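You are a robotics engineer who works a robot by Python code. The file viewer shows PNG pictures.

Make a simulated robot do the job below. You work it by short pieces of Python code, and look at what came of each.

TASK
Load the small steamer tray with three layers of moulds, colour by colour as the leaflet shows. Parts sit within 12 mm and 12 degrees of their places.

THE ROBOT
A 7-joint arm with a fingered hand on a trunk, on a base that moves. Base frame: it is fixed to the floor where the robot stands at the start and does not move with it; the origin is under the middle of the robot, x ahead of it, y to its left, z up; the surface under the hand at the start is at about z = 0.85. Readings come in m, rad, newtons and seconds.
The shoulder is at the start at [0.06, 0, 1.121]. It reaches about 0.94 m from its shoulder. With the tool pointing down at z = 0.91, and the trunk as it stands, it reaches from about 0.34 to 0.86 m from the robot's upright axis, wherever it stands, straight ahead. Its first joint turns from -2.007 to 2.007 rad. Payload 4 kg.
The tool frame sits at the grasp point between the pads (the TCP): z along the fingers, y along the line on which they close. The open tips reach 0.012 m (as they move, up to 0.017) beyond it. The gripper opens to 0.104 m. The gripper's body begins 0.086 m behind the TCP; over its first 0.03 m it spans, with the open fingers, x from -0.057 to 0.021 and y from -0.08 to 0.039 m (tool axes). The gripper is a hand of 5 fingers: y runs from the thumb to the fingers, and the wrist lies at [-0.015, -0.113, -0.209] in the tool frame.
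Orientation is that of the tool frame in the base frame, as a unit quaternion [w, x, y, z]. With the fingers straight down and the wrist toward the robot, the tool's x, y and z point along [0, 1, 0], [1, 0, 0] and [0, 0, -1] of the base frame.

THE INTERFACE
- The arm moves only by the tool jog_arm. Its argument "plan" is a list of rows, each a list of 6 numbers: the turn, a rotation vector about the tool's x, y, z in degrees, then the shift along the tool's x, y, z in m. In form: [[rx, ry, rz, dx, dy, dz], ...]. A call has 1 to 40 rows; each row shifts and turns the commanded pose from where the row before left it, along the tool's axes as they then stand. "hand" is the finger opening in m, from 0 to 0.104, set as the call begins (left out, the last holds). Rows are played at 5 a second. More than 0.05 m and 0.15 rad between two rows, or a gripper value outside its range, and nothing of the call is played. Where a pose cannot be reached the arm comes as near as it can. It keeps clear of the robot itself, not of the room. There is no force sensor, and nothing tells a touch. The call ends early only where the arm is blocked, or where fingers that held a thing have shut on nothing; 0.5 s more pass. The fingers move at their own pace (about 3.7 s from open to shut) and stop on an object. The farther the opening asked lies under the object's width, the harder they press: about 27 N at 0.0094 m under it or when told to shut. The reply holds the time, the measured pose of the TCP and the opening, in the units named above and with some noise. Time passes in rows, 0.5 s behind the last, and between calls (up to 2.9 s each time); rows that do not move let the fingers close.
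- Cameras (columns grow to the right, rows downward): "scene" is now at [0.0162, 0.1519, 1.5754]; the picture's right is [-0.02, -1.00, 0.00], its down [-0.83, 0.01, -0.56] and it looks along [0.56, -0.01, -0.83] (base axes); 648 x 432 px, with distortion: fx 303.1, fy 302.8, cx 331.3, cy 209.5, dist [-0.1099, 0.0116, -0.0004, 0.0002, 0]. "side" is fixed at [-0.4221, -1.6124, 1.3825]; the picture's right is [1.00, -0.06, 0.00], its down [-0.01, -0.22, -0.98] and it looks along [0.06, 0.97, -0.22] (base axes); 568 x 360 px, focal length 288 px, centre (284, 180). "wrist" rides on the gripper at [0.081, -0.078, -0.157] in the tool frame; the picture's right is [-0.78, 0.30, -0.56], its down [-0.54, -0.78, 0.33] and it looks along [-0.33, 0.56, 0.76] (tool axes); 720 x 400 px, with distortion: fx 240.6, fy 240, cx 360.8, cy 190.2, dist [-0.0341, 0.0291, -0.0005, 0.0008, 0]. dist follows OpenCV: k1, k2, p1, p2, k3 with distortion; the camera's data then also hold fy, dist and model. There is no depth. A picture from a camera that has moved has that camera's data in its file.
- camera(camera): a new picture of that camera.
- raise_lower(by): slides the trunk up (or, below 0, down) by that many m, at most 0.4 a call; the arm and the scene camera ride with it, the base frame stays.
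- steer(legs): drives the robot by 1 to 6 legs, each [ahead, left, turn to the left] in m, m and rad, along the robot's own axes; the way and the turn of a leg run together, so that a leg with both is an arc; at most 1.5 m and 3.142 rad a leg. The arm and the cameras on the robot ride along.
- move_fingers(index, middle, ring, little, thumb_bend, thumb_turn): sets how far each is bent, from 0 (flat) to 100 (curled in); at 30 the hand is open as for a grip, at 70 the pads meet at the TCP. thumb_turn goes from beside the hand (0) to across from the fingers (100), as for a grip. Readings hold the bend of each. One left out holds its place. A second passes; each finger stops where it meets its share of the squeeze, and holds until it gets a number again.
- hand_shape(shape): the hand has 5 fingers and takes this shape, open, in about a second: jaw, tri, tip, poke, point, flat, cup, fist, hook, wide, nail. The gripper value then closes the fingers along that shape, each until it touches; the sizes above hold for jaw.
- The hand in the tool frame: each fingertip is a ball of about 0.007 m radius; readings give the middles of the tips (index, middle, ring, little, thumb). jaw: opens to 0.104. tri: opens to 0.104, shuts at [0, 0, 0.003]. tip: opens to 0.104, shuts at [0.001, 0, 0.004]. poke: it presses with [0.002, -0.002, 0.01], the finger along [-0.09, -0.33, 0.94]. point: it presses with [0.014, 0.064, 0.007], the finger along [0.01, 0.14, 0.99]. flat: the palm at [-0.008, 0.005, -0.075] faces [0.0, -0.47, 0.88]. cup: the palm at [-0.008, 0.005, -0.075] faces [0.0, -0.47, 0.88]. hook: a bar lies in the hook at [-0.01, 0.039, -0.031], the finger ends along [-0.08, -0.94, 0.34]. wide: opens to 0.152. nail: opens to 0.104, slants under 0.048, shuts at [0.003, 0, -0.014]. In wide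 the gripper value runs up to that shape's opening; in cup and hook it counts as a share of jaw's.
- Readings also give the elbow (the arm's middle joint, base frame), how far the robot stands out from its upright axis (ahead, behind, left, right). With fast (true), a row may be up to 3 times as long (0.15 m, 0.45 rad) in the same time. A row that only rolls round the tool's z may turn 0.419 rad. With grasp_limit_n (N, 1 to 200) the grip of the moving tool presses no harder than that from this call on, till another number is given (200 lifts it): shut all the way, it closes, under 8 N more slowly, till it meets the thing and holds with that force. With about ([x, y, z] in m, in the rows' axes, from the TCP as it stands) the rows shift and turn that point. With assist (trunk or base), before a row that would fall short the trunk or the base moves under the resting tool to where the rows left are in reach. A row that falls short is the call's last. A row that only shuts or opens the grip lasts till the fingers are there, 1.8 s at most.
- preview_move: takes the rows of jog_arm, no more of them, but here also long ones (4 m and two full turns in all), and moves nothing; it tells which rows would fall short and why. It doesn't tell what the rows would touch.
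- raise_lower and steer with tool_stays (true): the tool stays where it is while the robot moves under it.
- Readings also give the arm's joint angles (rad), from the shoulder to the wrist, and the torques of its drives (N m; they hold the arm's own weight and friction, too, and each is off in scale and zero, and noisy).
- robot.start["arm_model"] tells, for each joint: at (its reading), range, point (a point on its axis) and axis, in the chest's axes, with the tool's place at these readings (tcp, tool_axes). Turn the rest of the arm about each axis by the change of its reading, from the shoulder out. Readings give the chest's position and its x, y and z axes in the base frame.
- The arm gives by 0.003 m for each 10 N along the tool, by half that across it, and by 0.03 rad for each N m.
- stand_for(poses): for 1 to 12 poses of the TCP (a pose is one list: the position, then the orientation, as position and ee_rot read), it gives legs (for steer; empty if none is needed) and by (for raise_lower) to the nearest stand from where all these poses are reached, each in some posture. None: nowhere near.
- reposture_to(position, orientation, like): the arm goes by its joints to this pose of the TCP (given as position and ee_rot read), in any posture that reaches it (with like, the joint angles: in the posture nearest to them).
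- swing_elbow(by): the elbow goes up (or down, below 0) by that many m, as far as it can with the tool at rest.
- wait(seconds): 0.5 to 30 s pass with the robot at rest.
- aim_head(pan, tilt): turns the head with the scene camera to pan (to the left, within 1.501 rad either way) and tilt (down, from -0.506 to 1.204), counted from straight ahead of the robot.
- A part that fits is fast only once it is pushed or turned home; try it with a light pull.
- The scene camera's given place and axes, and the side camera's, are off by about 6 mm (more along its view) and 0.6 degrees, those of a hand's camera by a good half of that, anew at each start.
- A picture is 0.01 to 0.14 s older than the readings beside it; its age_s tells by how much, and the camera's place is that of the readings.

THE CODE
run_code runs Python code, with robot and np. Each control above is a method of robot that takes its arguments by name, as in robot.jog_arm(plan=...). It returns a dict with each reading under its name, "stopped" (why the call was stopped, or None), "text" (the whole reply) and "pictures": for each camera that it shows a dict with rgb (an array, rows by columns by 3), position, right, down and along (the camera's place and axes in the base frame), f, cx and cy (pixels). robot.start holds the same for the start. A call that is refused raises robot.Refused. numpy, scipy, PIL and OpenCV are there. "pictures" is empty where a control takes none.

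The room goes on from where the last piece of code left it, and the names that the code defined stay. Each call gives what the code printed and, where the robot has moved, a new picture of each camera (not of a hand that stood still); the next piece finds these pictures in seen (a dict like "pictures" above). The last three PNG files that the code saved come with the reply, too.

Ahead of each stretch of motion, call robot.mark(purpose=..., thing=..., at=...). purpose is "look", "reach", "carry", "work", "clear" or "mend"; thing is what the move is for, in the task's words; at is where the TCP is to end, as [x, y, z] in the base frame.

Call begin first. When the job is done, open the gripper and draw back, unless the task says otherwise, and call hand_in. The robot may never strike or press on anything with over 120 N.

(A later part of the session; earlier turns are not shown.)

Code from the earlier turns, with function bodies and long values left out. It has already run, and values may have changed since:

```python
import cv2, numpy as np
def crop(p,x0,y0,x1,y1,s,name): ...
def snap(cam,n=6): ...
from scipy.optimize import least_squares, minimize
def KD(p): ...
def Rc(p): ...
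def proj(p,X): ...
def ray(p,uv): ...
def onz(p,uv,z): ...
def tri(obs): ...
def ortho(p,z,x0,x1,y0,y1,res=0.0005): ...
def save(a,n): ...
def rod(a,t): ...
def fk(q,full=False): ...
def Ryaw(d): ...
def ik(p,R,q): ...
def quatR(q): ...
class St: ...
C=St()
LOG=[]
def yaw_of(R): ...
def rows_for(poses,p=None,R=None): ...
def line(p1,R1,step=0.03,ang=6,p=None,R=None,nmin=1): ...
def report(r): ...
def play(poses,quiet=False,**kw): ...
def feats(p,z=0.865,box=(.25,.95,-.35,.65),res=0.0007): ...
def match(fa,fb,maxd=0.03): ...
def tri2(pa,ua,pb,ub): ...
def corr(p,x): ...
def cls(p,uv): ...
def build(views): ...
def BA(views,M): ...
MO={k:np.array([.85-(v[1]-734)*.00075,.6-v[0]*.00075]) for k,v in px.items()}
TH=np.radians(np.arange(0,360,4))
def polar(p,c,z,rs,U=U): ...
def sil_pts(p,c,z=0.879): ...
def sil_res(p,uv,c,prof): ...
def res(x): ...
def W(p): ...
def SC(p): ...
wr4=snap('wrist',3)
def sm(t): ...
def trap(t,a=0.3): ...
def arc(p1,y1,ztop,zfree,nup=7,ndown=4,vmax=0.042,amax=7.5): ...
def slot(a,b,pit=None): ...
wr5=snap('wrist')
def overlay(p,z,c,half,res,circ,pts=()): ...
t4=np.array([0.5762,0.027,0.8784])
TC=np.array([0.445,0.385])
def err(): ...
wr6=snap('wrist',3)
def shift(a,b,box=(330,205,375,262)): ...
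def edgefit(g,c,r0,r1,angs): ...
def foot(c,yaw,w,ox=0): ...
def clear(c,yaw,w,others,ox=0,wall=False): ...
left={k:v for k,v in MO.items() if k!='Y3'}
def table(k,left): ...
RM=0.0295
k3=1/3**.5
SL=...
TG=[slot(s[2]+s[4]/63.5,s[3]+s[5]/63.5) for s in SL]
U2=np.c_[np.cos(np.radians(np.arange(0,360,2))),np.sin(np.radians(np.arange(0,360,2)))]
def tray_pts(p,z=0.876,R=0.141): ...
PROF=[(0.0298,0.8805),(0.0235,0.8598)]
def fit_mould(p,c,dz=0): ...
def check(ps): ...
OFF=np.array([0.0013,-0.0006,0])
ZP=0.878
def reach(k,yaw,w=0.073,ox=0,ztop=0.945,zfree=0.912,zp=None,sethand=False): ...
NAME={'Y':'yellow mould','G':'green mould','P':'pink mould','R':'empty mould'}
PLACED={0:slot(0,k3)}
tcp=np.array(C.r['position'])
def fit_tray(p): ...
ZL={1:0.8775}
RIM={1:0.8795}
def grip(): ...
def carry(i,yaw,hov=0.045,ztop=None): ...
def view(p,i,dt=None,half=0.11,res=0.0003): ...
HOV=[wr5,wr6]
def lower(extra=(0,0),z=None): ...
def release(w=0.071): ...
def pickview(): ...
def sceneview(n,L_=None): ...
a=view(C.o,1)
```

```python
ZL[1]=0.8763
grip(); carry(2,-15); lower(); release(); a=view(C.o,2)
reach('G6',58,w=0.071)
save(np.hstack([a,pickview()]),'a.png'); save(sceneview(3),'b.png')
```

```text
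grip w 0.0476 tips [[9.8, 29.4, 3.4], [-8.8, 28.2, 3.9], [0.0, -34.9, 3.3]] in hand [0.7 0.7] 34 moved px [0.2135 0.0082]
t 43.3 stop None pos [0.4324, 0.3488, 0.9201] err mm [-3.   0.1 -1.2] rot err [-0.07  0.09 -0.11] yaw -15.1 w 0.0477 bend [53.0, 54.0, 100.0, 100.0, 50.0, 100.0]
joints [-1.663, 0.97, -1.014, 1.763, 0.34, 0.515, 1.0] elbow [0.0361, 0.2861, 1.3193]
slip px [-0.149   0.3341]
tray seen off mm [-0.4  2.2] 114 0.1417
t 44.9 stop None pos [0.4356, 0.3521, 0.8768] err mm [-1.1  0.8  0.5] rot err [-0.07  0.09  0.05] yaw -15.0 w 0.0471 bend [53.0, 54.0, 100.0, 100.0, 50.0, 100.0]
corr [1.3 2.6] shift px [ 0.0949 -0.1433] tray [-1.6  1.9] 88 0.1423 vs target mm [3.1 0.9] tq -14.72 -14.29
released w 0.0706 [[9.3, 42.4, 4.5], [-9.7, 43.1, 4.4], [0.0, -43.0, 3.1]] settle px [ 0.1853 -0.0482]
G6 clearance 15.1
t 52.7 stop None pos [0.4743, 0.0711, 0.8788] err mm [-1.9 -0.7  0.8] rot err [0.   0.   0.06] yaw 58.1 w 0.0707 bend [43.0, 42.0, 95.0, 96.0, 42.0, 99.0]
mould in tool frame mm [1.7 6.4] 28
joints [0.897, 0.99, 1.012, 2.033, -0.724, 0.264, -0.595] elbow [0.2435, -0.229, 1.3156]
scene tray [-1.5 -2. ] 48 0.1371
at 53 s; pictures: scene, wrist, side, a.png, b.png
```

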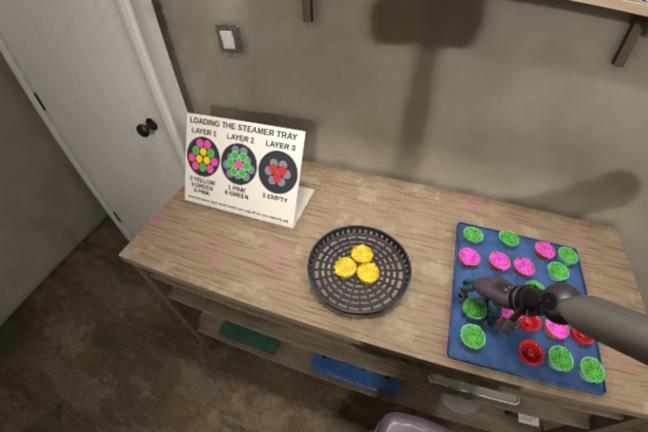

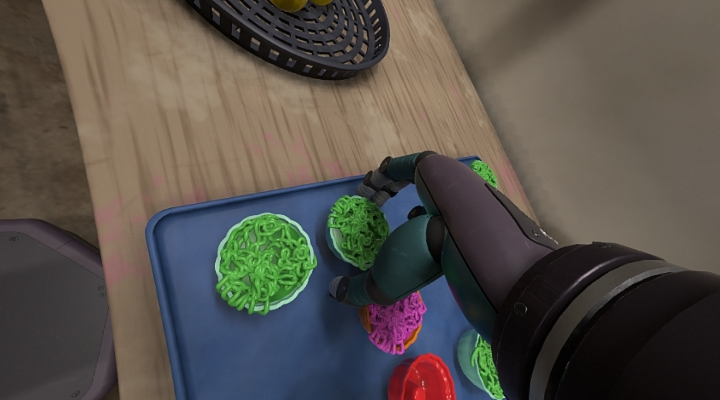

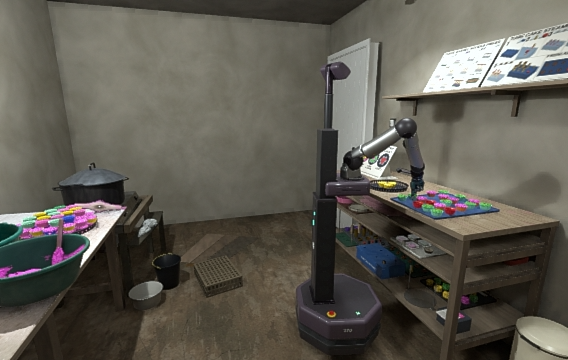

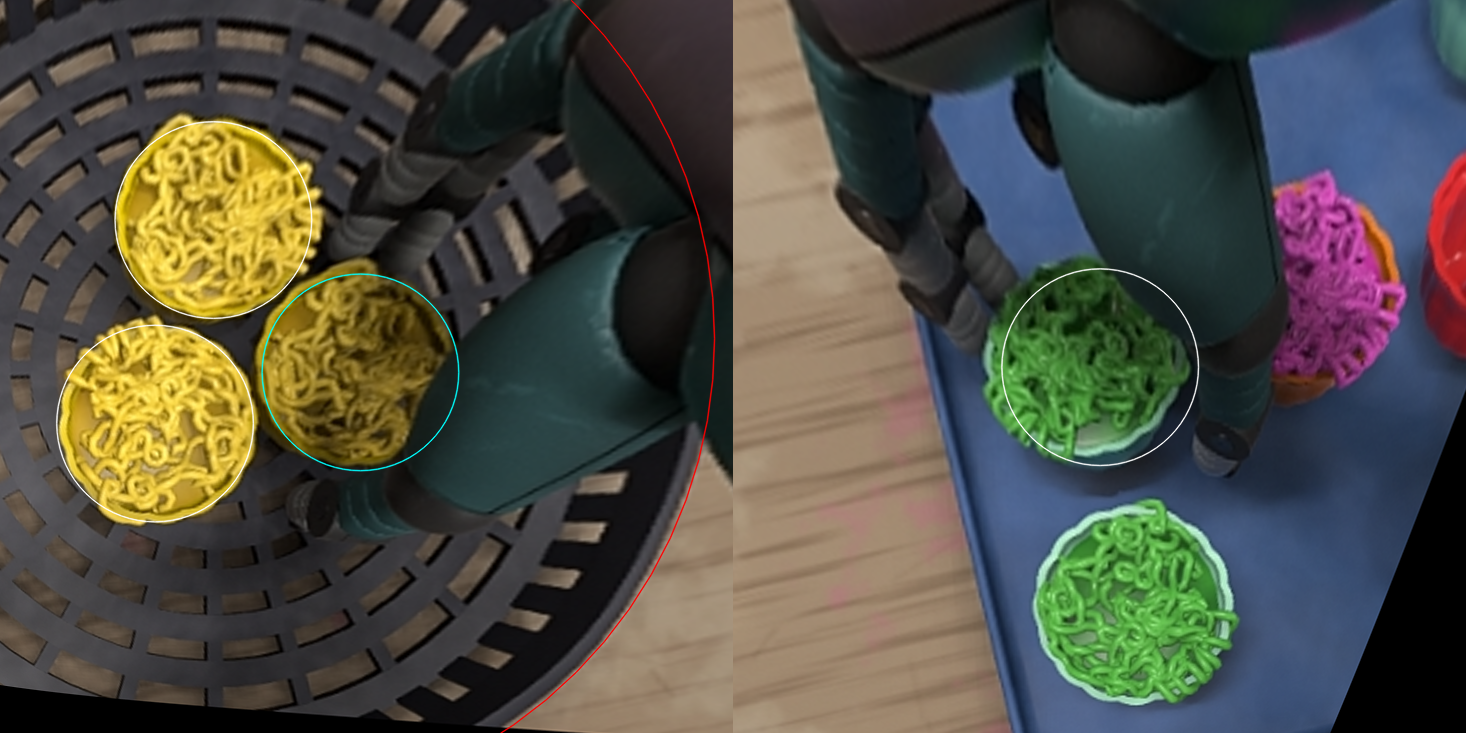

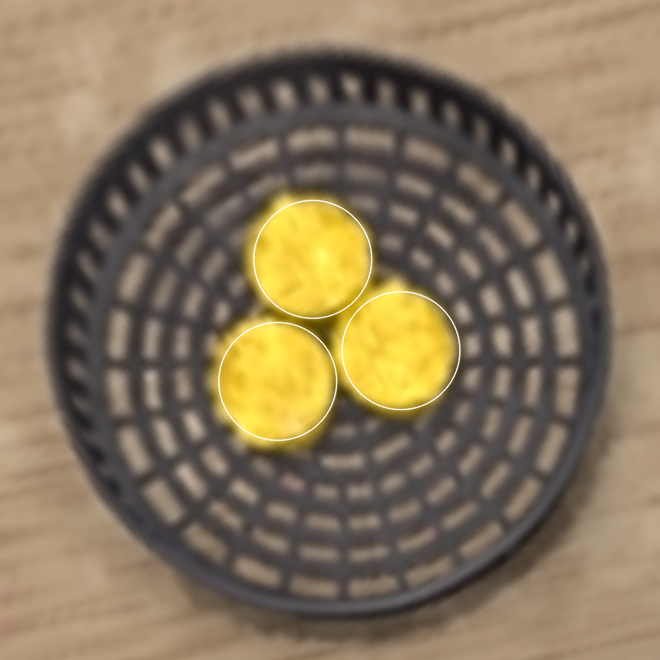

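```python
def grip(d=None):
    if d is None: ps=[(C.p,C.R)]
    else: ps=[(C.p+np.r_[C.R[:2,:2]@np.array(d),0],C.R)]*8
    r=play(ps,hand=0.0,grasp_limit_n=5,quiet=True)
    C.g=snap('wrist',3); m,n=fit_mould(W(C.g),np.array(r['position'][:2]),dz=r['position'][2]-0.8786)
    C.inh=C.R[:2,:2].T@(m-r['position'][:2]) if m is not None else np.zeros(2)
    ft=np.array(r['fingertips'])[[0,1,4]]*1e3
    print('grip w',r['gripper_width'],'tips',ft.round(1).tolist(),'in hand',np.round(C.inh*1e3,1),n,'y by tips',round((ft[:2,1].mean()+ft[2,1])/2+3.0,1),'moved px',shift(C.pre,C.g))
    assert 0.042<r['gripper_width']<0.060
    left.pop(C.k,None)
grip([0.001,0.005]); carry(3,106)
def handview():
    tcp=np.array(C.r['position']); return overlay(W(C.h),tcp[2]+.002,tcp[:2],0.055,0.00015,[(tcp[:2]+C.R[:2,:2]@C.inh,.0295,(255,255,255))])
save(np.hstack([view(C.h,3),handview()]),'a.png')
```

```text
grip w 0.0481 tips [[8.1, 29.6, 3.9], [-8.9, 29.1, 3.6], [-0.2, -35.0, 3.2]] in hand [-1.3  4.6] 22 y by tips 0.2 moved px [-1.1799  5.5304]
t 58.9 stop None pos [0.3735, 0.3618, 0.9204] err mm [-1.7 -0.1 -0.9] rot err [-0.1  -0.13 -0.26] yaw 105.7 w 0.0478 bend [53.0, 53.0, 100.0, 100.0, 50.0, 100.0]
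joints [0.192, 1.119, 1.203, 1.787, -0.716, 0.595, -0.73] elbow [0.3688, -0.0591, 1.2721]
slip px [-0.6043 -0.5572]
tray seen off mm [-0.7  2.5] 82 0.1418
at 59 s; pictures: scene, wrist, side, a.png
```

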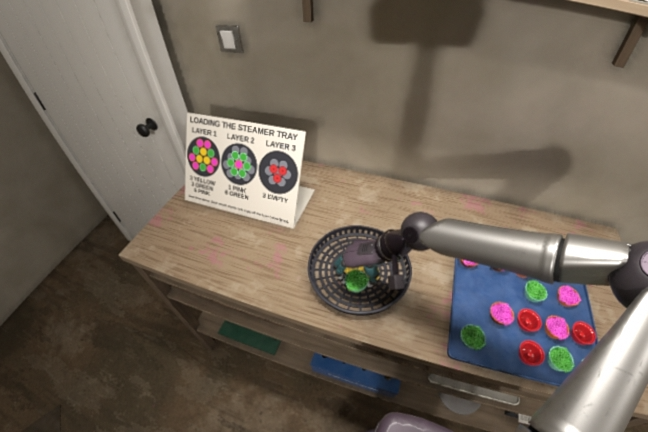

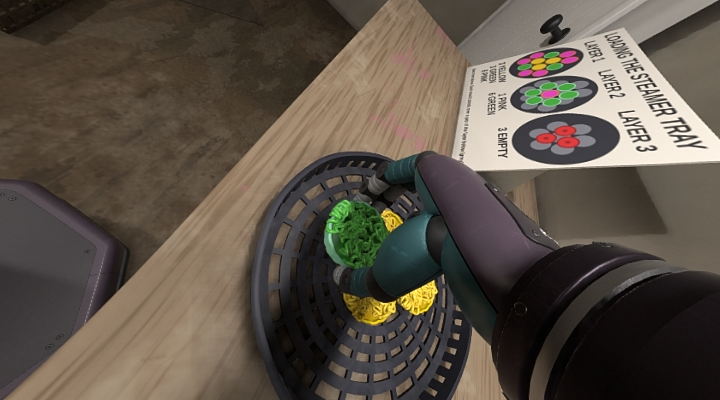

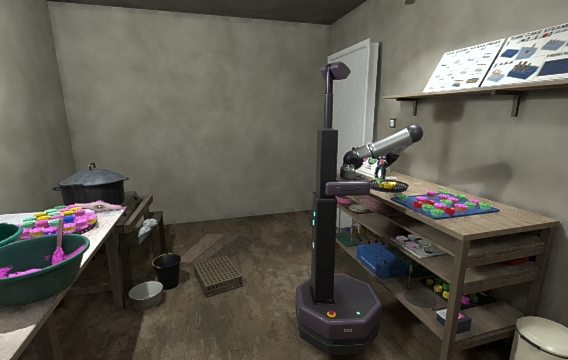

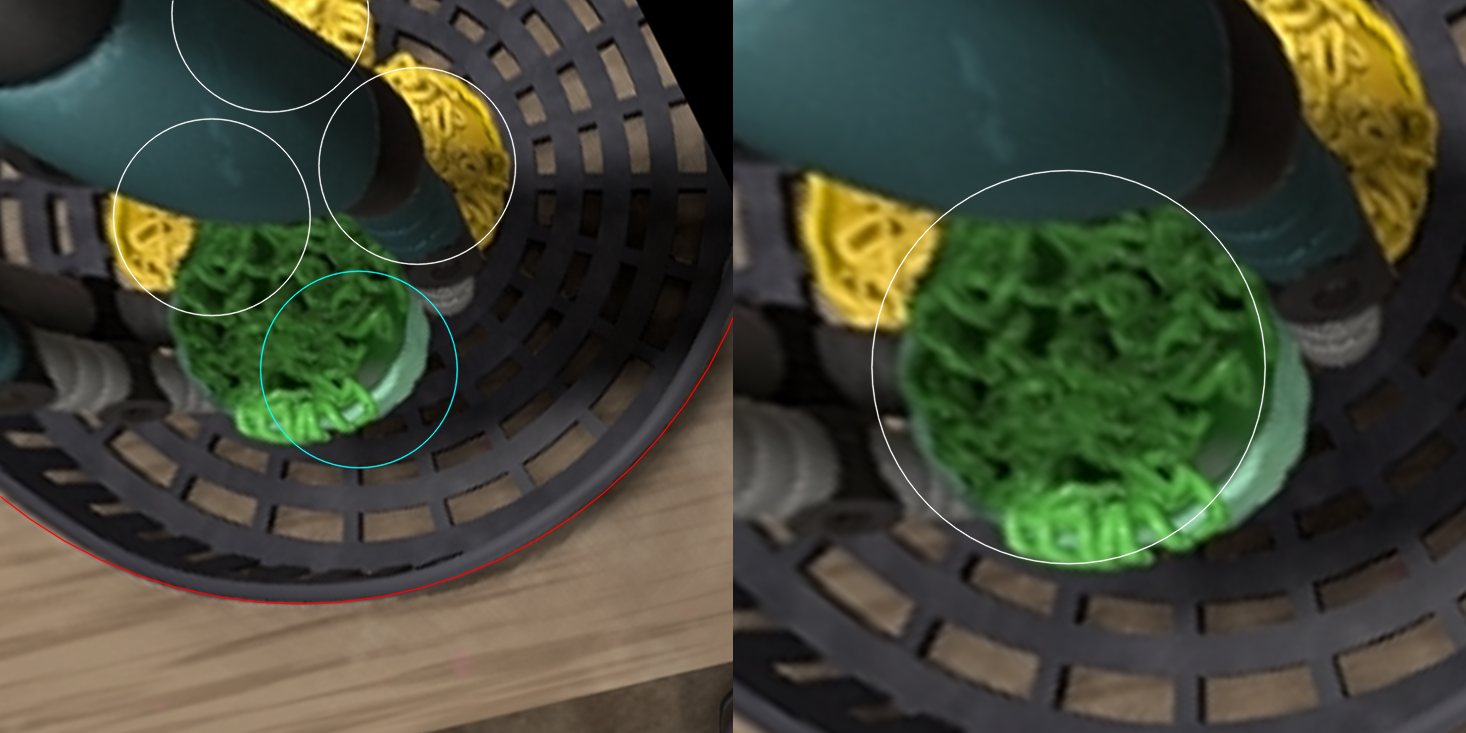

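```python
def sil_pts(p,c,z=0.879):
    rs=np.arange(0.022,0.05,0.0002); im,uv=polar(p,c,z,rs); R_,G_,B_=im[...,0],im[...,1],im[...,2]
    blue=(B_>G_*1.3)&(B_>R_*1.4)&(B_<160)&(B_>28)&(G_>R_); out=[]
    for i in range(len(TH)):
        k=np.argmax(blue[i])
        if k<10 or k>len(rs)-12 or not blue[i,k:k+8].all(): continue
        q=im[i,max(k-14,0)]
        if (q.max()-q.min())/(q.max()+1)<0.2 and q.max()<170: continue
        d=np.linalg.norm(im[i,k-10:k+7]-im[i,k+6],axis=1); t=d.max()/2; j=np.nonzero(d>t)[0][-1]
        out.append((uv[i,k-10+j]+uv[i,k-9+j])/2)
    return np.array(out)
def fit_mould(p,c,dz=0):
    u=sil_pts(p,c,0.879+dz)
    if len(u)<18: return None,len(u)
    d=ray(p,u); best=None
    for o in ([0,0],[.003,0],[-.003,0],[0,.003],[0,-.003]):
        s=least_squares(lambda x:sil_res(p,d,x,[(a,b+dz) for a,b in PROF]),np.array(c)+o,loss='cauchy',f_scale=0.0006,x_scale=.001)
        if best is None or s.cost<best.cost: best=s
    return best.x,int((abs(best.fun)<0.001).sum())
rg=LOG[-2]; m,n=fit_mould(W(C.g),np.array(rg['position'][:2])); print(quatR(rg['ee_rot'])[:2,:2].T@(m-rg['position'][:2])*1e3,n)
def grip(d=None,x0=0.0):
    if d is None: ps=[(C.p,C.R)]
    else: ps=[(C.p+np.r_[C.R[:2,:2]@np.array(d),0],C.R)]*8
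    r=play(ps,hand=0.0,grasp_limit_n=5,quiet=True)
    C.g=snap('wrist',3); tcp=np.array(r['position']); ft=np.array(r['fingertips'])[[0,1,4]]
    y=(ft[:2,1].mean()+ft[2,1])/2+0.003; p=W(C.g); dz=tcp[2]-0.8786; u=sil_pts(p,tcp[:2],.879+dz); x=x0
    if len(u)>12:
        dd=ray(p,u); xs=x0+np.arange(-.006,.006,.0002)
        x=xs[np.argmin([np.log1p((sil_res(p,dd,tcp[:2]+C.R[:2,:2]@[a,y],[(a_,b+dz) for a_,b in PROF])/.0006)**2).sum() for a in xs])]
    C.inh=np.array([x,y])
    print('grip w',r['gripper_width'],'tips',(ft*1e3).round(1).tolist(),'in hand',np.round(C.inh*1e3,1),len(u),'moved px',shift(C.pre,C.g))
    assert 0.042<r['gripper_width']<0.060
    left.pop(C.k,None)
C.inh=np.array([-0.0003,0.0005]); leaf=C.h
lower(); release(); a=view(C.o,3)
reach('G7',25,w=0.071)
save(np.hstack([a,pickview()]),'a.png'); save(sceneview(4),'b.png')
save(np.ascontiguousarray(np.rot90(cv2.resize(leaf['rgb'][20:180,450:720],None,fx=4,fy=4,interpolation=cv2.INTER_CUBIC))),'c.png')
```

```text
[-0.1428  2.3036] 31
t 60.4 stop None pos [0.3733, 0.3696, 0.8773] err mm [-1.4  0.3  1. ] rot err [-0.1  -0.13 -0.26] yaw 105.7 w 0.0478 bend [53.0, 53.0, 100.0, 100.0, 50.0, 100.0]
corr [-0.5  7.4] shift px [0.0402 0.0424] tray [-6.6  4.6] 61 0.1377 vs target mm [ 6.1 -1.7] tq -14.92 -15.14
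released w 0.0726 [[8.9, 42.3, 3.9], [-7.8, 42.3, 4.0], [-0.8, -43.7, 3.1]] settle px [-0.0498 -0.1596]
G7 clearance 41.1
t 68.3 stop None pos [0.4008, 0.0559, 0.8777] err mm [-1.8  0.3 -0.3] rot err [0.   0.   0.07] yaw 25.1 w 0.0724 bend [43.0, 43.0, 95.0, 96.0, 41.0, 99.0]
mould in tool frame mm [3.1 2.1] 42
joints [0.445, 0.546, 0.443, 2.426, -0.297, -0.361, -0.255] elbow [0.2252, -0.0778, 1.4207]
scene tray [-1.2 -1.6] 38 0.1372
at 68 s; pictures: scene, wrist, side, a.png, b.png, c.png
```

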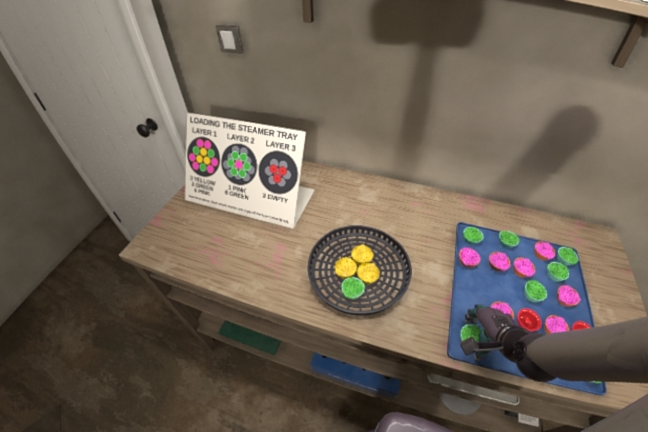

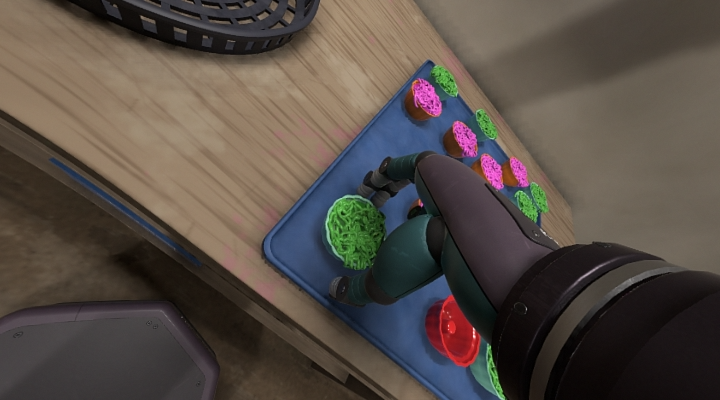

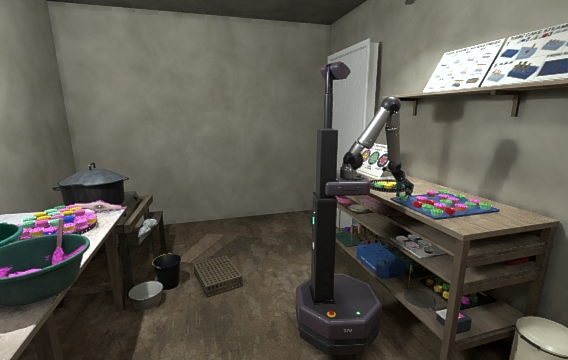

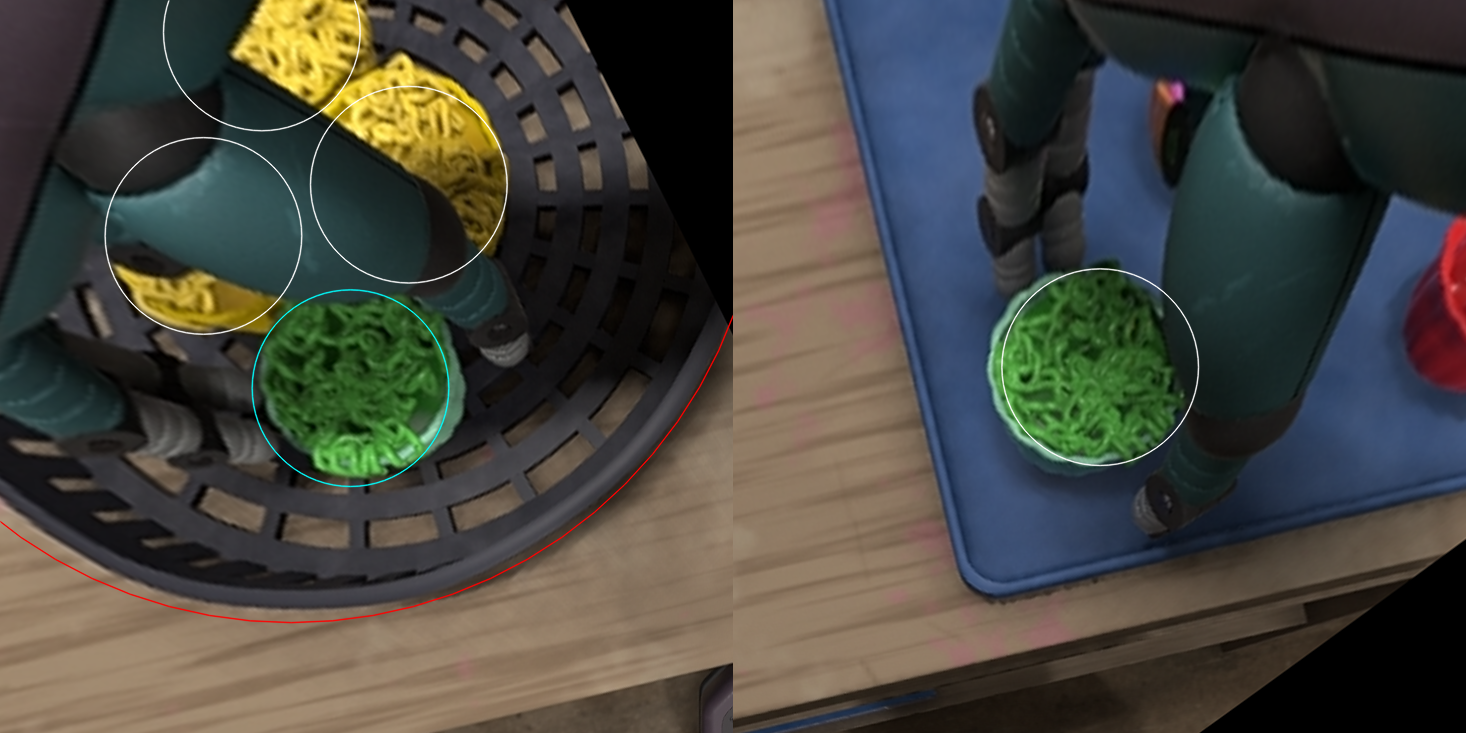

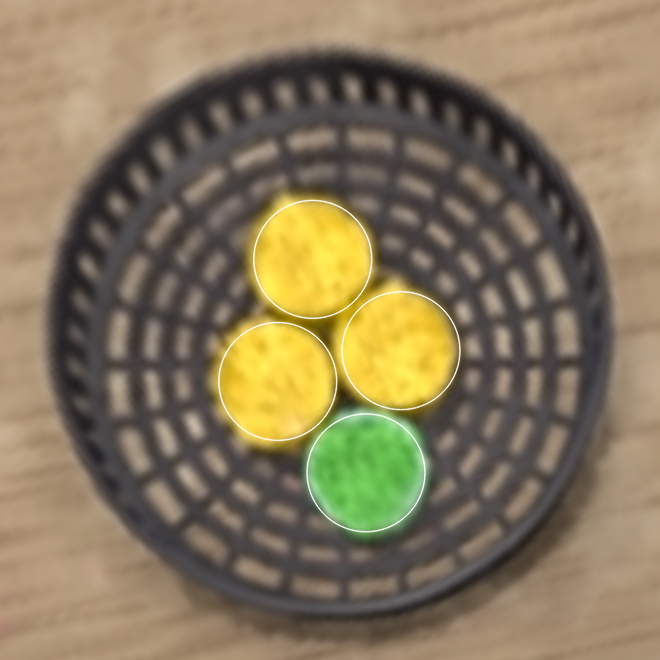

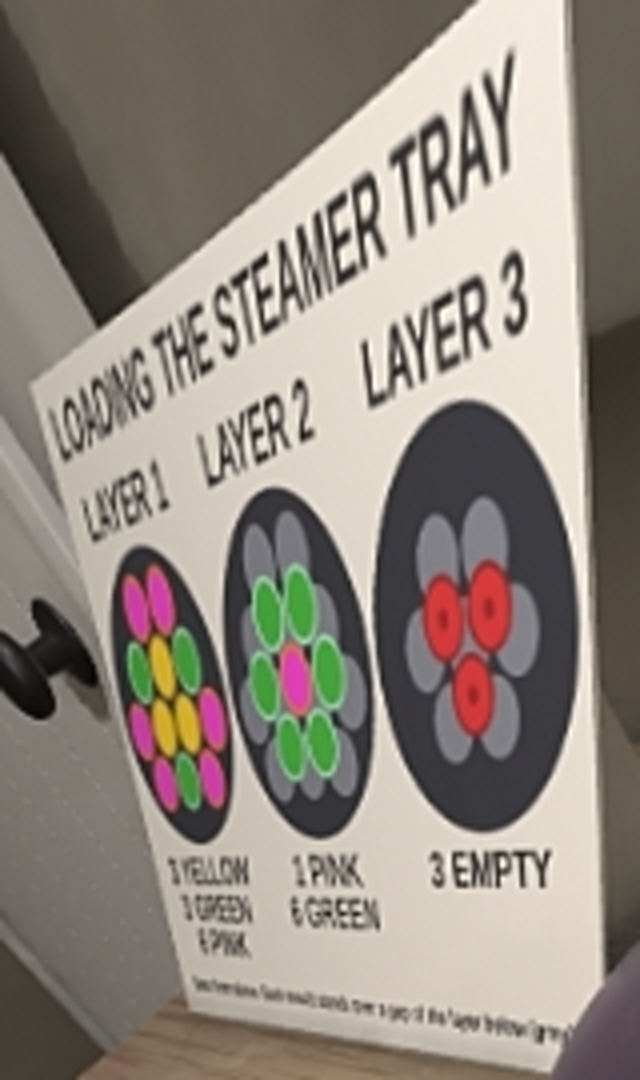

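```python
TC=np.array([0.4445,0.3873])
NOM=[slot(s[2],s[3]) for s in SL]; TG=[slot(s[2]+s[4]/63.5,s[3]+s[5]/63.5) for s in SL]
def fit_tray(p):
    u=tray_pts(p)
    if len(u)<30: return TC.copy(),len(u),0
    X=onz(p,u,0.8775)[:,:2]
    s=least_squares(lambda x:np.linalg.norm(X-x,axis=1)-0.1422,TC,loss='cauchy',f_scale=.0007,x_scale=.001)
    return s.x,len(u),np.median(abs(s.fun))
SDT=np.array([0.4435,0.3838])-TC
def sceneview(n,L_=None):
    C.s=snap('scene',5); p=SC(C.s); L_=L_ or SL[n-1][1]
    return overlay(p,RIM[L_],TC+SDT,.165,.0005,[(TG[j]+SDT,RM,(255,255,255)) for j in range(n) if SL[j][1]==L_])
grip([0.0025,0.0015]); carry(4,42); lower(); release(); a=view(C.o,4)
reach('G5',-25,w=0.071)
save(np.hstack([a,pickview()]),'a.png'); save(sceneview(5),'b.png')
```

```text
grip w 0.0462 tips [[8.7, 27.9, 3.6], [-8.9, 27.1, 3.8], [0.0, -37.7, 2.9]] in hand [-0.  -2.1] 42 moved px [ 0.2002 -0.1501]
t 73.9 stop None pos [0.4965, 0.337, 0.9206] err mm [-1.8  1.6 -0.7] rot err [-0.06  0.15  0.1 ] yaw 42.1 w 0.046 bend [54.0, 55.0, 100.0, 100.0, 50.0, 100.0]
joints [-0.468, 0.66, 0.171, 1.791, -0.059, 0.059, -0.108] elbow [0.2512, 0.0956, 1.3979]
slip px [-0.297   0.2498]
tray seen off mm [2.6 0.7] 87 0.0004
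t 76.1 stop None pos [0.5002, 0.3364, 0.8769] err mm [-1.2  1.4  0.6] rot err [0.  0.  0.1] yaw 42.1 w 0.0472 bend [54.0, 56.0, 100.0, 100.0, 49.0, 99.0]
corr [ 3.1 -0.4] shift px [-0.2029 -0.1301] tray [-1.2 -0.3] 71 0.0006 vs target mm [4.4 0.8] tq -15.58 -15.47
released w 0.0701 [[8.7, 42.3, 3.8], [-9.2, 42.6, 3.8], [0.1, -43.8, 3.3]] settle px [ 0.394 -0.45 ]
G5 clearance 17.7
t 83.1 stop None pos [0.6084, -0.0638, 0.878] err mm [-1.2 -0.6  0. ] rot err [-0.12  0.19  0.09] yaw -24.9 w 0.07 bend [43.0, 43.0, 95.0, 96.0, 43.0, 99.0]
mould in tool frame mm [ 1.8 -1.1] 34
joints [-0.239, 0.799, -0.398, 1.782, 0.208, 0.01, 0.264] elbow [0.305, 0.0598, 1.3668]
at 83 s; pictures: scene, wrist, side, a.png, b.png
```

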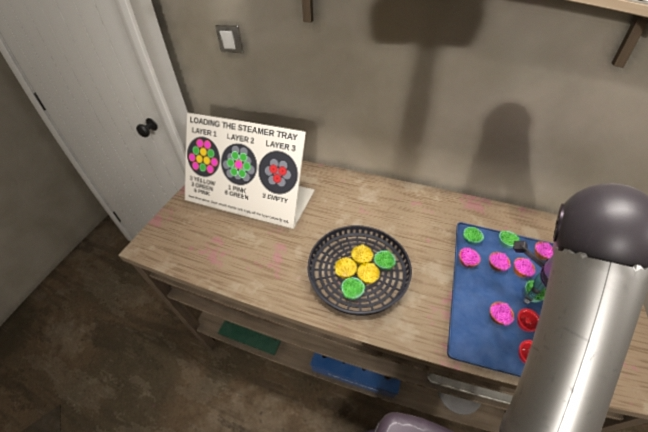

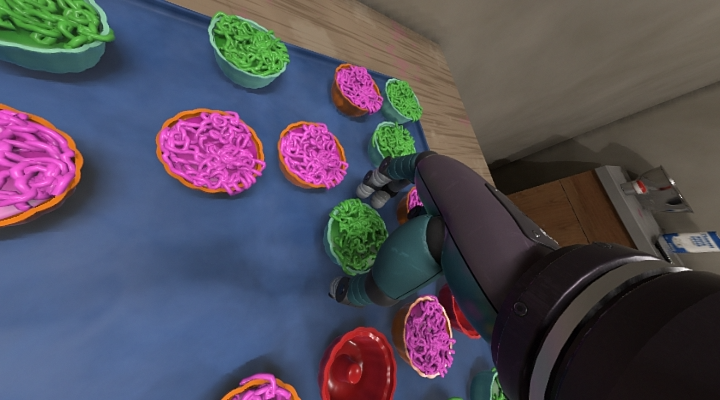

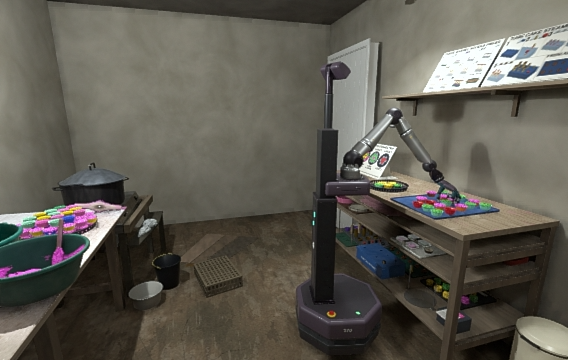

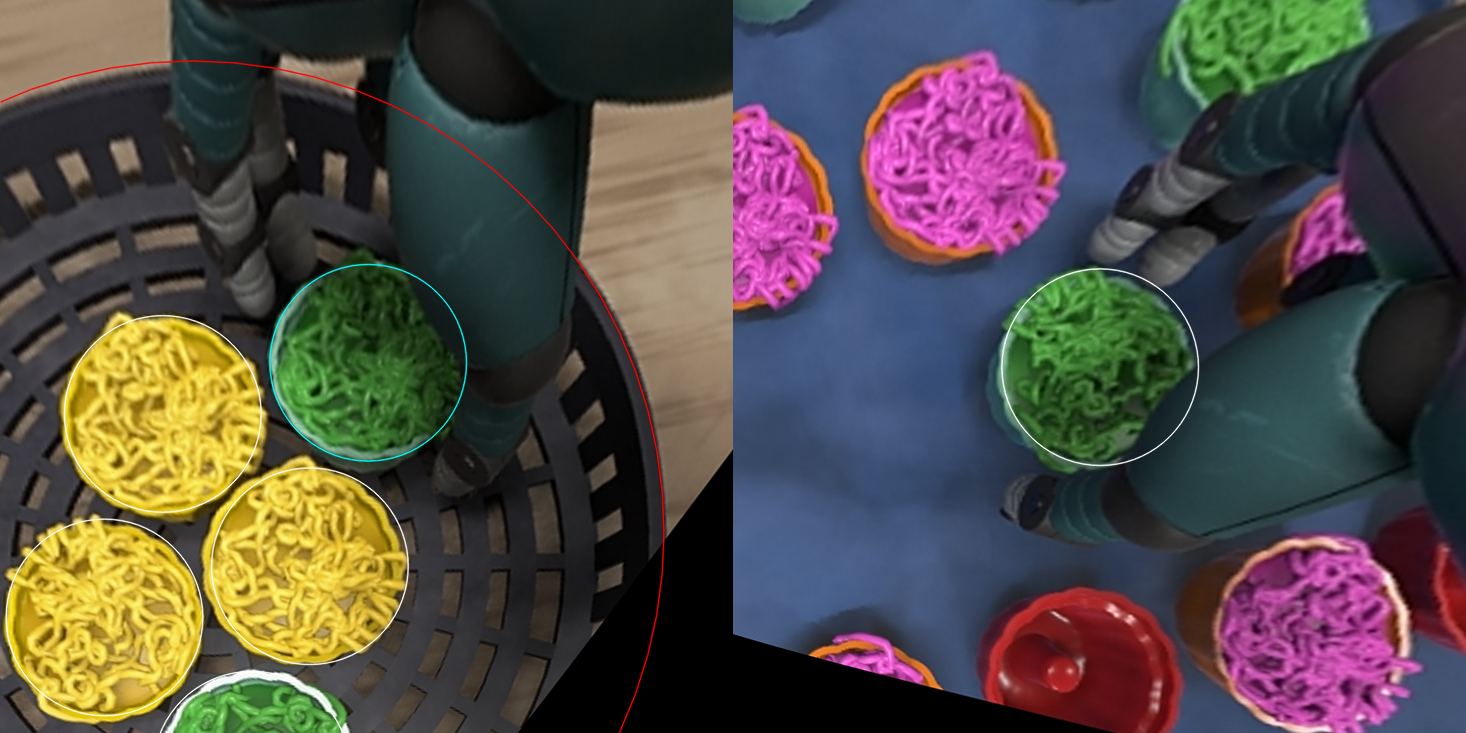

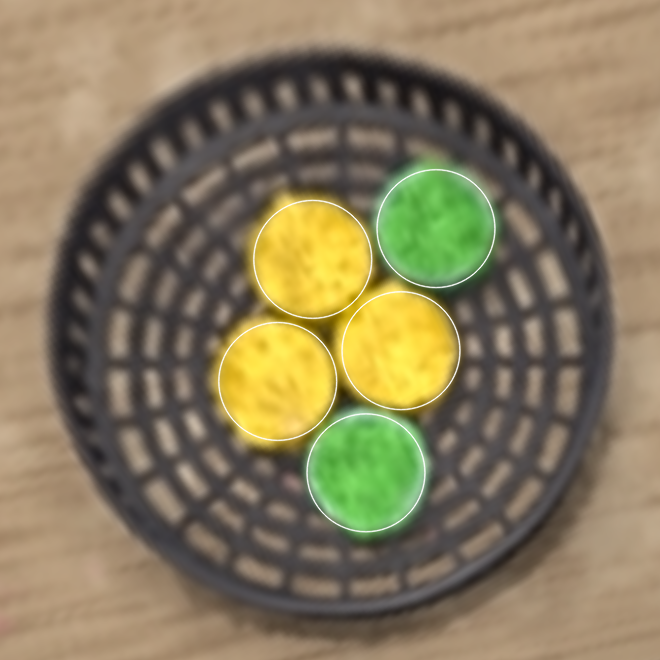

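```python
HM=np.zeros((400,720),np.uint8)
cv2.fillPoly(HM,[np.array([(354,190),(364,172),(384,155),(428,147),(470,165),(560,238),(720,265),(720,400),(495,400),(488,345),(444,283),(395,305),(360,311),(326,298),(328,276),(368,262),(380,240),(384,212),(370,208)])],1)
HM2=HM.copy(); cv2.circle(HM2,(356,234),41,1,-1)
U3=np.c_[np.cos(np.radians(np.arange(0,360,3))),np.sin(np.radians(np.arange(0,360,3)))]
def featimg(rgb,col):
    f=rgb.astype(np.float32); R_,G_,B_=f[...,0],f[...,1],f[...,2]
    if col=='G': return B_*np.clip((G_-R_+6)/15,0,1)*np.clip((G_-B_+12)/12,0,1)
    if col=='P': return np.clip(R_-B_,0,255)*np.clip((0.78-G_/(R_+1))/.12,0,1)
    if col=='Y': return np.clip(np.minimum(R_,G_)-B_,0,100)
    return np.clip(R_-np.maximum(G_,B_),0,255)
def rimfit(p,c,col,z,held=True,rng=0.007,hand=True):
    F=featimg(p['rgb'],col); g=np.arange(-rng,rng+1e-9,0.0004); cc=c+np.stack(np.meshgrid(g,g,indexing='ij'),-1).reshape(-1,2)
    def samp(I,r,cc,b=0):
        X=np.concatenate([cc[:,None]+r*U3[None],np.full((len(cc),len(U3),1),z)],-1); uv=proj(p,X).astype(np.float32)
        return cv2.remap(I,uv[...,0],uv[...,1],cv2.INTER_LINEAR,borderMode=cv2.BORDER_CONSTANT,borderValue=b)
    vis=samp((HM2 if held else HM).astype(np.float32),.029,c[None],1)[0]<.1
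    if vis.mean()<0.3: return None,vis.mean()
    if col in 'GPR': a=samp(F,.0285,cc); s=np.clip(a-samp(F,.0308,cc),0,70)+np.clip(a-samp(F,.026,cc),0,70)
    else: s=np.clip(samp(F,.0285,cc)-samp(F,.0308,cc),0,70)
    return cc[np.argmax(s[:,vis].mean(1))],vis.mean()
OBS=[]
def observe(pic,n,L_,held,show=True):
    p=W(pic); o={}
    for j in range(n):
        if SL[j][1]!=L_: continue
        m,v=rimfit(p,TG[j],SL[j][0],RIM[L_],held)
        if m is not None: o[j]=(m,v)
    if show: print('  seen-target',{j:(np.round((m-TG[j])*1e3,1).tolist(),round(float(v),2)) for j,(m,v) in o.items()})
    return o
observe(C.o,5,1,False); observe(C.h,4,1,True); observe(leaf,3,1,True)
PICS=[(C.o,5,1,False),(C.h,4,1,True)]
grip(); carry(5,-9); observe(C.h,5,1,True)
save(np.hstack([view(C.h,5,dt=np.zeros(2)),handview()]),'a.png')
```

```text
seen-target {0: ([0.6, 0.2], 1.0), 1: ([-0.2, 0.2], 1.0), 2: ([1.8, 1.8], 1.0), 3: ([1.4, -1.8], 1.0), 4: ([1.8, -0.2], 0.57)}
  seen-target {0: ([1.4, 1.8], 1.0), 1: ([1.0, 1.4], 1.0), 2: ([2.6, 3.4], 1.0), 3: ([3.0, 0.2], 1.0)}
  seen-target {0: ([-0.6, 0.2], 0.38), 2: ([0.6, 3.0], 0.36)}
grip w 0.0473 tips [[8.8, 28.9, 4.6], [-8.2, 28.7, 3.1], [-0.4, -34.1, 2.6]] in hand [-0.   0.4] 46 moved px [ 0.7732 -1.4148]
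t 90.3 stop None pos [0.4636, 0.4564, 0.9206] err mm [-2.1 -0.8 -0.7] rot err [0.01 0.16 0.08] yaw -8.9 w 0.0477 bend [53.0, 53.0, 100.0, 100.0, 50.0, 100.0]
joints [-1.534, 1.082, -0.911, 1.377, 0.272, 0.672, 1.054] elbow [0.0727, 0.3091, 1.2874]
slip px [-0.114  -0.2164]
tray seen off mm [ 0.8 -1.7] 76 0.0006
  seen-target {1: ([-1.8, -1.0], 0.48), 2: ([-0.6, 0.6], 0.51), 3: ([0.6, -2.6], 0.8)}
at 90 s; pictures: scene, wrist, side, a.png
```

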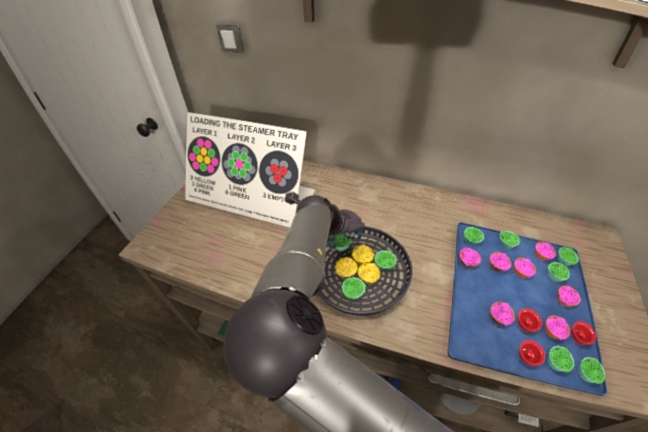

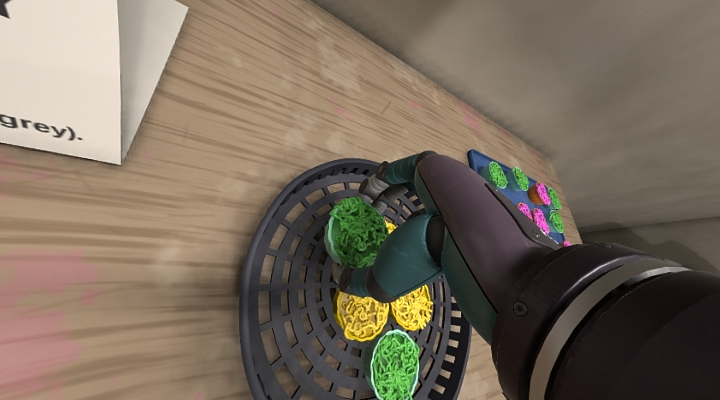

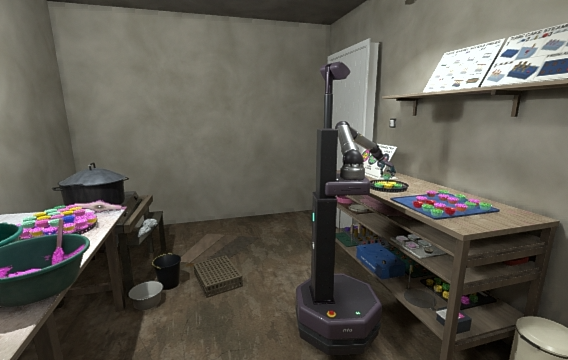

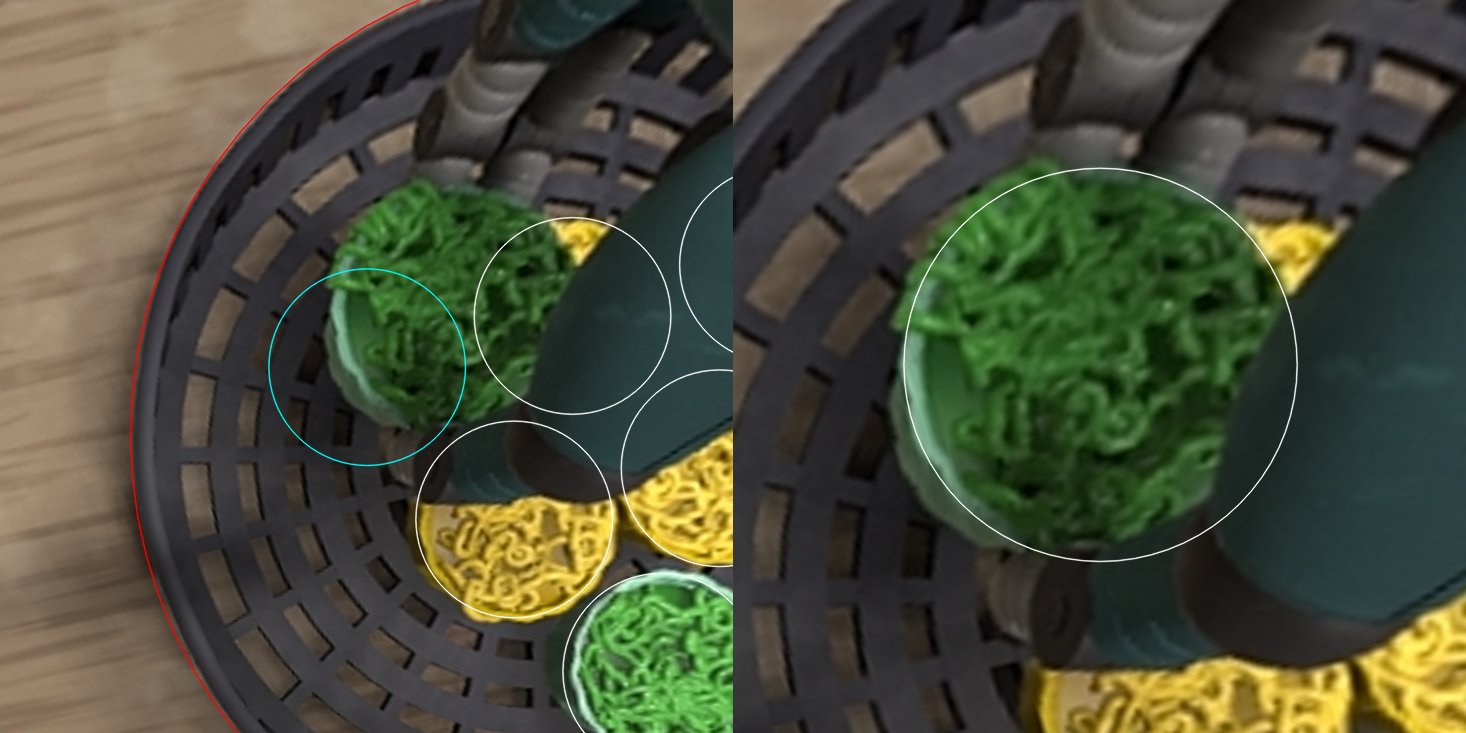

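```python
o=observe(PICS[0][0],5,1,False,False); PLACED={j:o[j][0] for j in o}
def register(pic,n,L_,held,update=False):
    o=observe(pic,n,L_,held,False); ks=[j for j in o if j in PLACED and j!=C.i]
    if not ks: return None,o
    D=np.array([o[j][0]-PLACED[j] for j in ks]); w=np.array([o[j][1]**2/(0.05+np.linalg.norm(TG[j]-TG[C.i]))**2 for j in ks])
    med=np.median(D,0); w=w/(1+(np.linalg.norm(D-med,axis=1)/.0015)**2); dt=(D*w[:,None]).sum(0)/w.sum()
    print('  reg dt',np.round(dt*1e3,1),'resid',{j:np.round((o[j][0]-dt-PLACED[j])*1e3,1).tolist()+[round(float(o[j][1]),1)] for j in o if j in PLACED})
    if update:
        for j in ks:
            if o[j][1]>0.75: PLACED[j]=0.6*PLACED[j]+0.4*(o[j][0]-dt)
    return dt,o
def hover_reg():
    L_=SL[C.i][1]; dt,o=register(C.h,C.i,L_,True,True)
    if dt is None and L_>1: dt,o=register(C.h,C.i,L_-1,True)
    if dt is not None: C.dt=dt
    C.dt=C.dt-0.001*C.R[:2,1]
def lower(extra=(0,0),z=None):
    i=C.i; L_=SL[i][1]; HOV.append(C.h)
    d=TG[i]+C.dt+np.array(extra)-(np.array(C.r['position'][:2])+C.R[:2,:2]@C.inh); assert np.linalg.norm(d)<0.009,d
    p0=C.p.copy(); z1=z or ZL[L_]; n=6
    ps=[(np.r_[p0[:2]+d*sm(k/2),p0[2]+(z1-p0[2])*s],C.R) for k,s in zip(range(1,n+1),(.12,.36,.64,.85,.96,1))]
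    r=play(ps); C.d=snap('wrist',3); dt,o=register(C.d,i,L_,True,True); C.dl=C.dt if dt is None else dt
    m=np.array(r['position'][:2])+C.R[:2,:2]@C.inh-C.dl; C.sh=shift(C.h,C.d)
    print('corr',np.round(d*1e3,1),'shift px',C.sh,'vs target mm',np.round((m-TG[i])*1e3,1),'tq',r['joint torques'][1],LOG[-2]['joint torques'][1])
    PLACED[i]=m
    assert np.linalg.norm(C.sh)<2.5
def release(w=0.071):
    robot.mark(purpose='clear',thing=NAME[C.k[0]],at=[float(C.p[0]),float(C.p[1]),float(C.p[2]+0.05)])
    r=play([(C.p,C.R)],hand=w,quiet=True); C.o=snap('wrist',3); PICS.append((C.o,C.i+1,SL[C.i][1],False))
    print('released w',r['gripper_width'],(np.array(r['fingertips'])[[0,1,4]]*1e3).round(1).tolist(),'settle px',shift(C.d,C.o))
    dt,o=register(C.o,C.i+1,SL[C.i][1],False)
    if C.i in o and np.linalg.norm(o[C.i][0]-C.dl-PLACED[C.i])<0.004: PLACED[C.i]=(PLACED[C.i]+o[C.i][0]-C.dl)/2
def view(p,i,dt=None,half=0.11,res=0.0003):
    L_=SL[i][1]; dt=C.dl if dt is None else dt
    cs=[(PLACED[j]+dt,RM,(255,255,255)) for j in range(i) if SL[j][1]==L_]+[(TG[i]+dt,RM,(0,255,255))]
    return overlay(W(p),RIM[L_],TG[i],half,res,cs+([(TC+dt,.142,(255,0,0)),(TC+dt,.135,(255,0,0))] if L_==1 else []))
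hover_reg(); lower(); release(); save(view(C.o,5),'a.png')
def clear2(c,yaw,w,others,ox=0):
    P_,r_=foot(c,yaw,w,ox)
    return (np.linalg.norm(P_[:,None]-np.array(others)[None],axis=2)-r_[:,None]-RM).min(),(0.1355-np.linalg.norm(P_-TC,axis=1)-r_).min()
for y in range(95,130,5): print(y,np.round(np.array(clear2(TG[6],y,0.066,[PLACED[j] for j in range(6)]))*1e3,1))
```

```text
reg dt [-1.5 -1.1] resid {1: [-0.1, -0.1, 0.5], 2: [-0.9, -0.1, 0.5], 3: [0.7, 0.3, 0.8]}
t 91.7 stop None pos [0.4618, 0.4574, 0.8758] err mm [-2.2 -0.4 -0.5] rot err [ 0.01  0.16 -0.01] yaw -9.0 w 0.0477 bend [53.0, 53.0, 100.0, 100.0, 50.0, 100.0]
  reg dt [-1.9 -0.3] resid {1: [-0.1, -0.5, 0.5], 2: [-0.5, 0.7, 0.4], 3: [0.4, 0.2, 0.7]}
corr [-1.7  0.5] shift px [ 0.0281 -0.0186] vs target mm [-0.7 -0.1] tq -18.19 -17.74
released w 0.0716 [[8.5, 42.7, 4.5], [-9.2, 41.7, 3.9], [0.1, -43.3, 3.1]] settle px [-0.0471  0.3585]
  reg dt [-1.9 -0.9] resid {1: [-0.1, -0.3, 0.5], 2: [-0.5, 0.9, 0.4], 3: [0.4, 0.0, 0.7], 5: [-0.8, 1.2, 0.5]}
95 [11.3 -4.9]
100 [15.  -2.6]
105 [12.4 -0.1]
110 [8.7 2.5]
115 [4.9 5.3]
120 [1.1 8.3]
125 [-2.5 11.5]
at 93 s; pictures: scene, wrist, side, a.png
```

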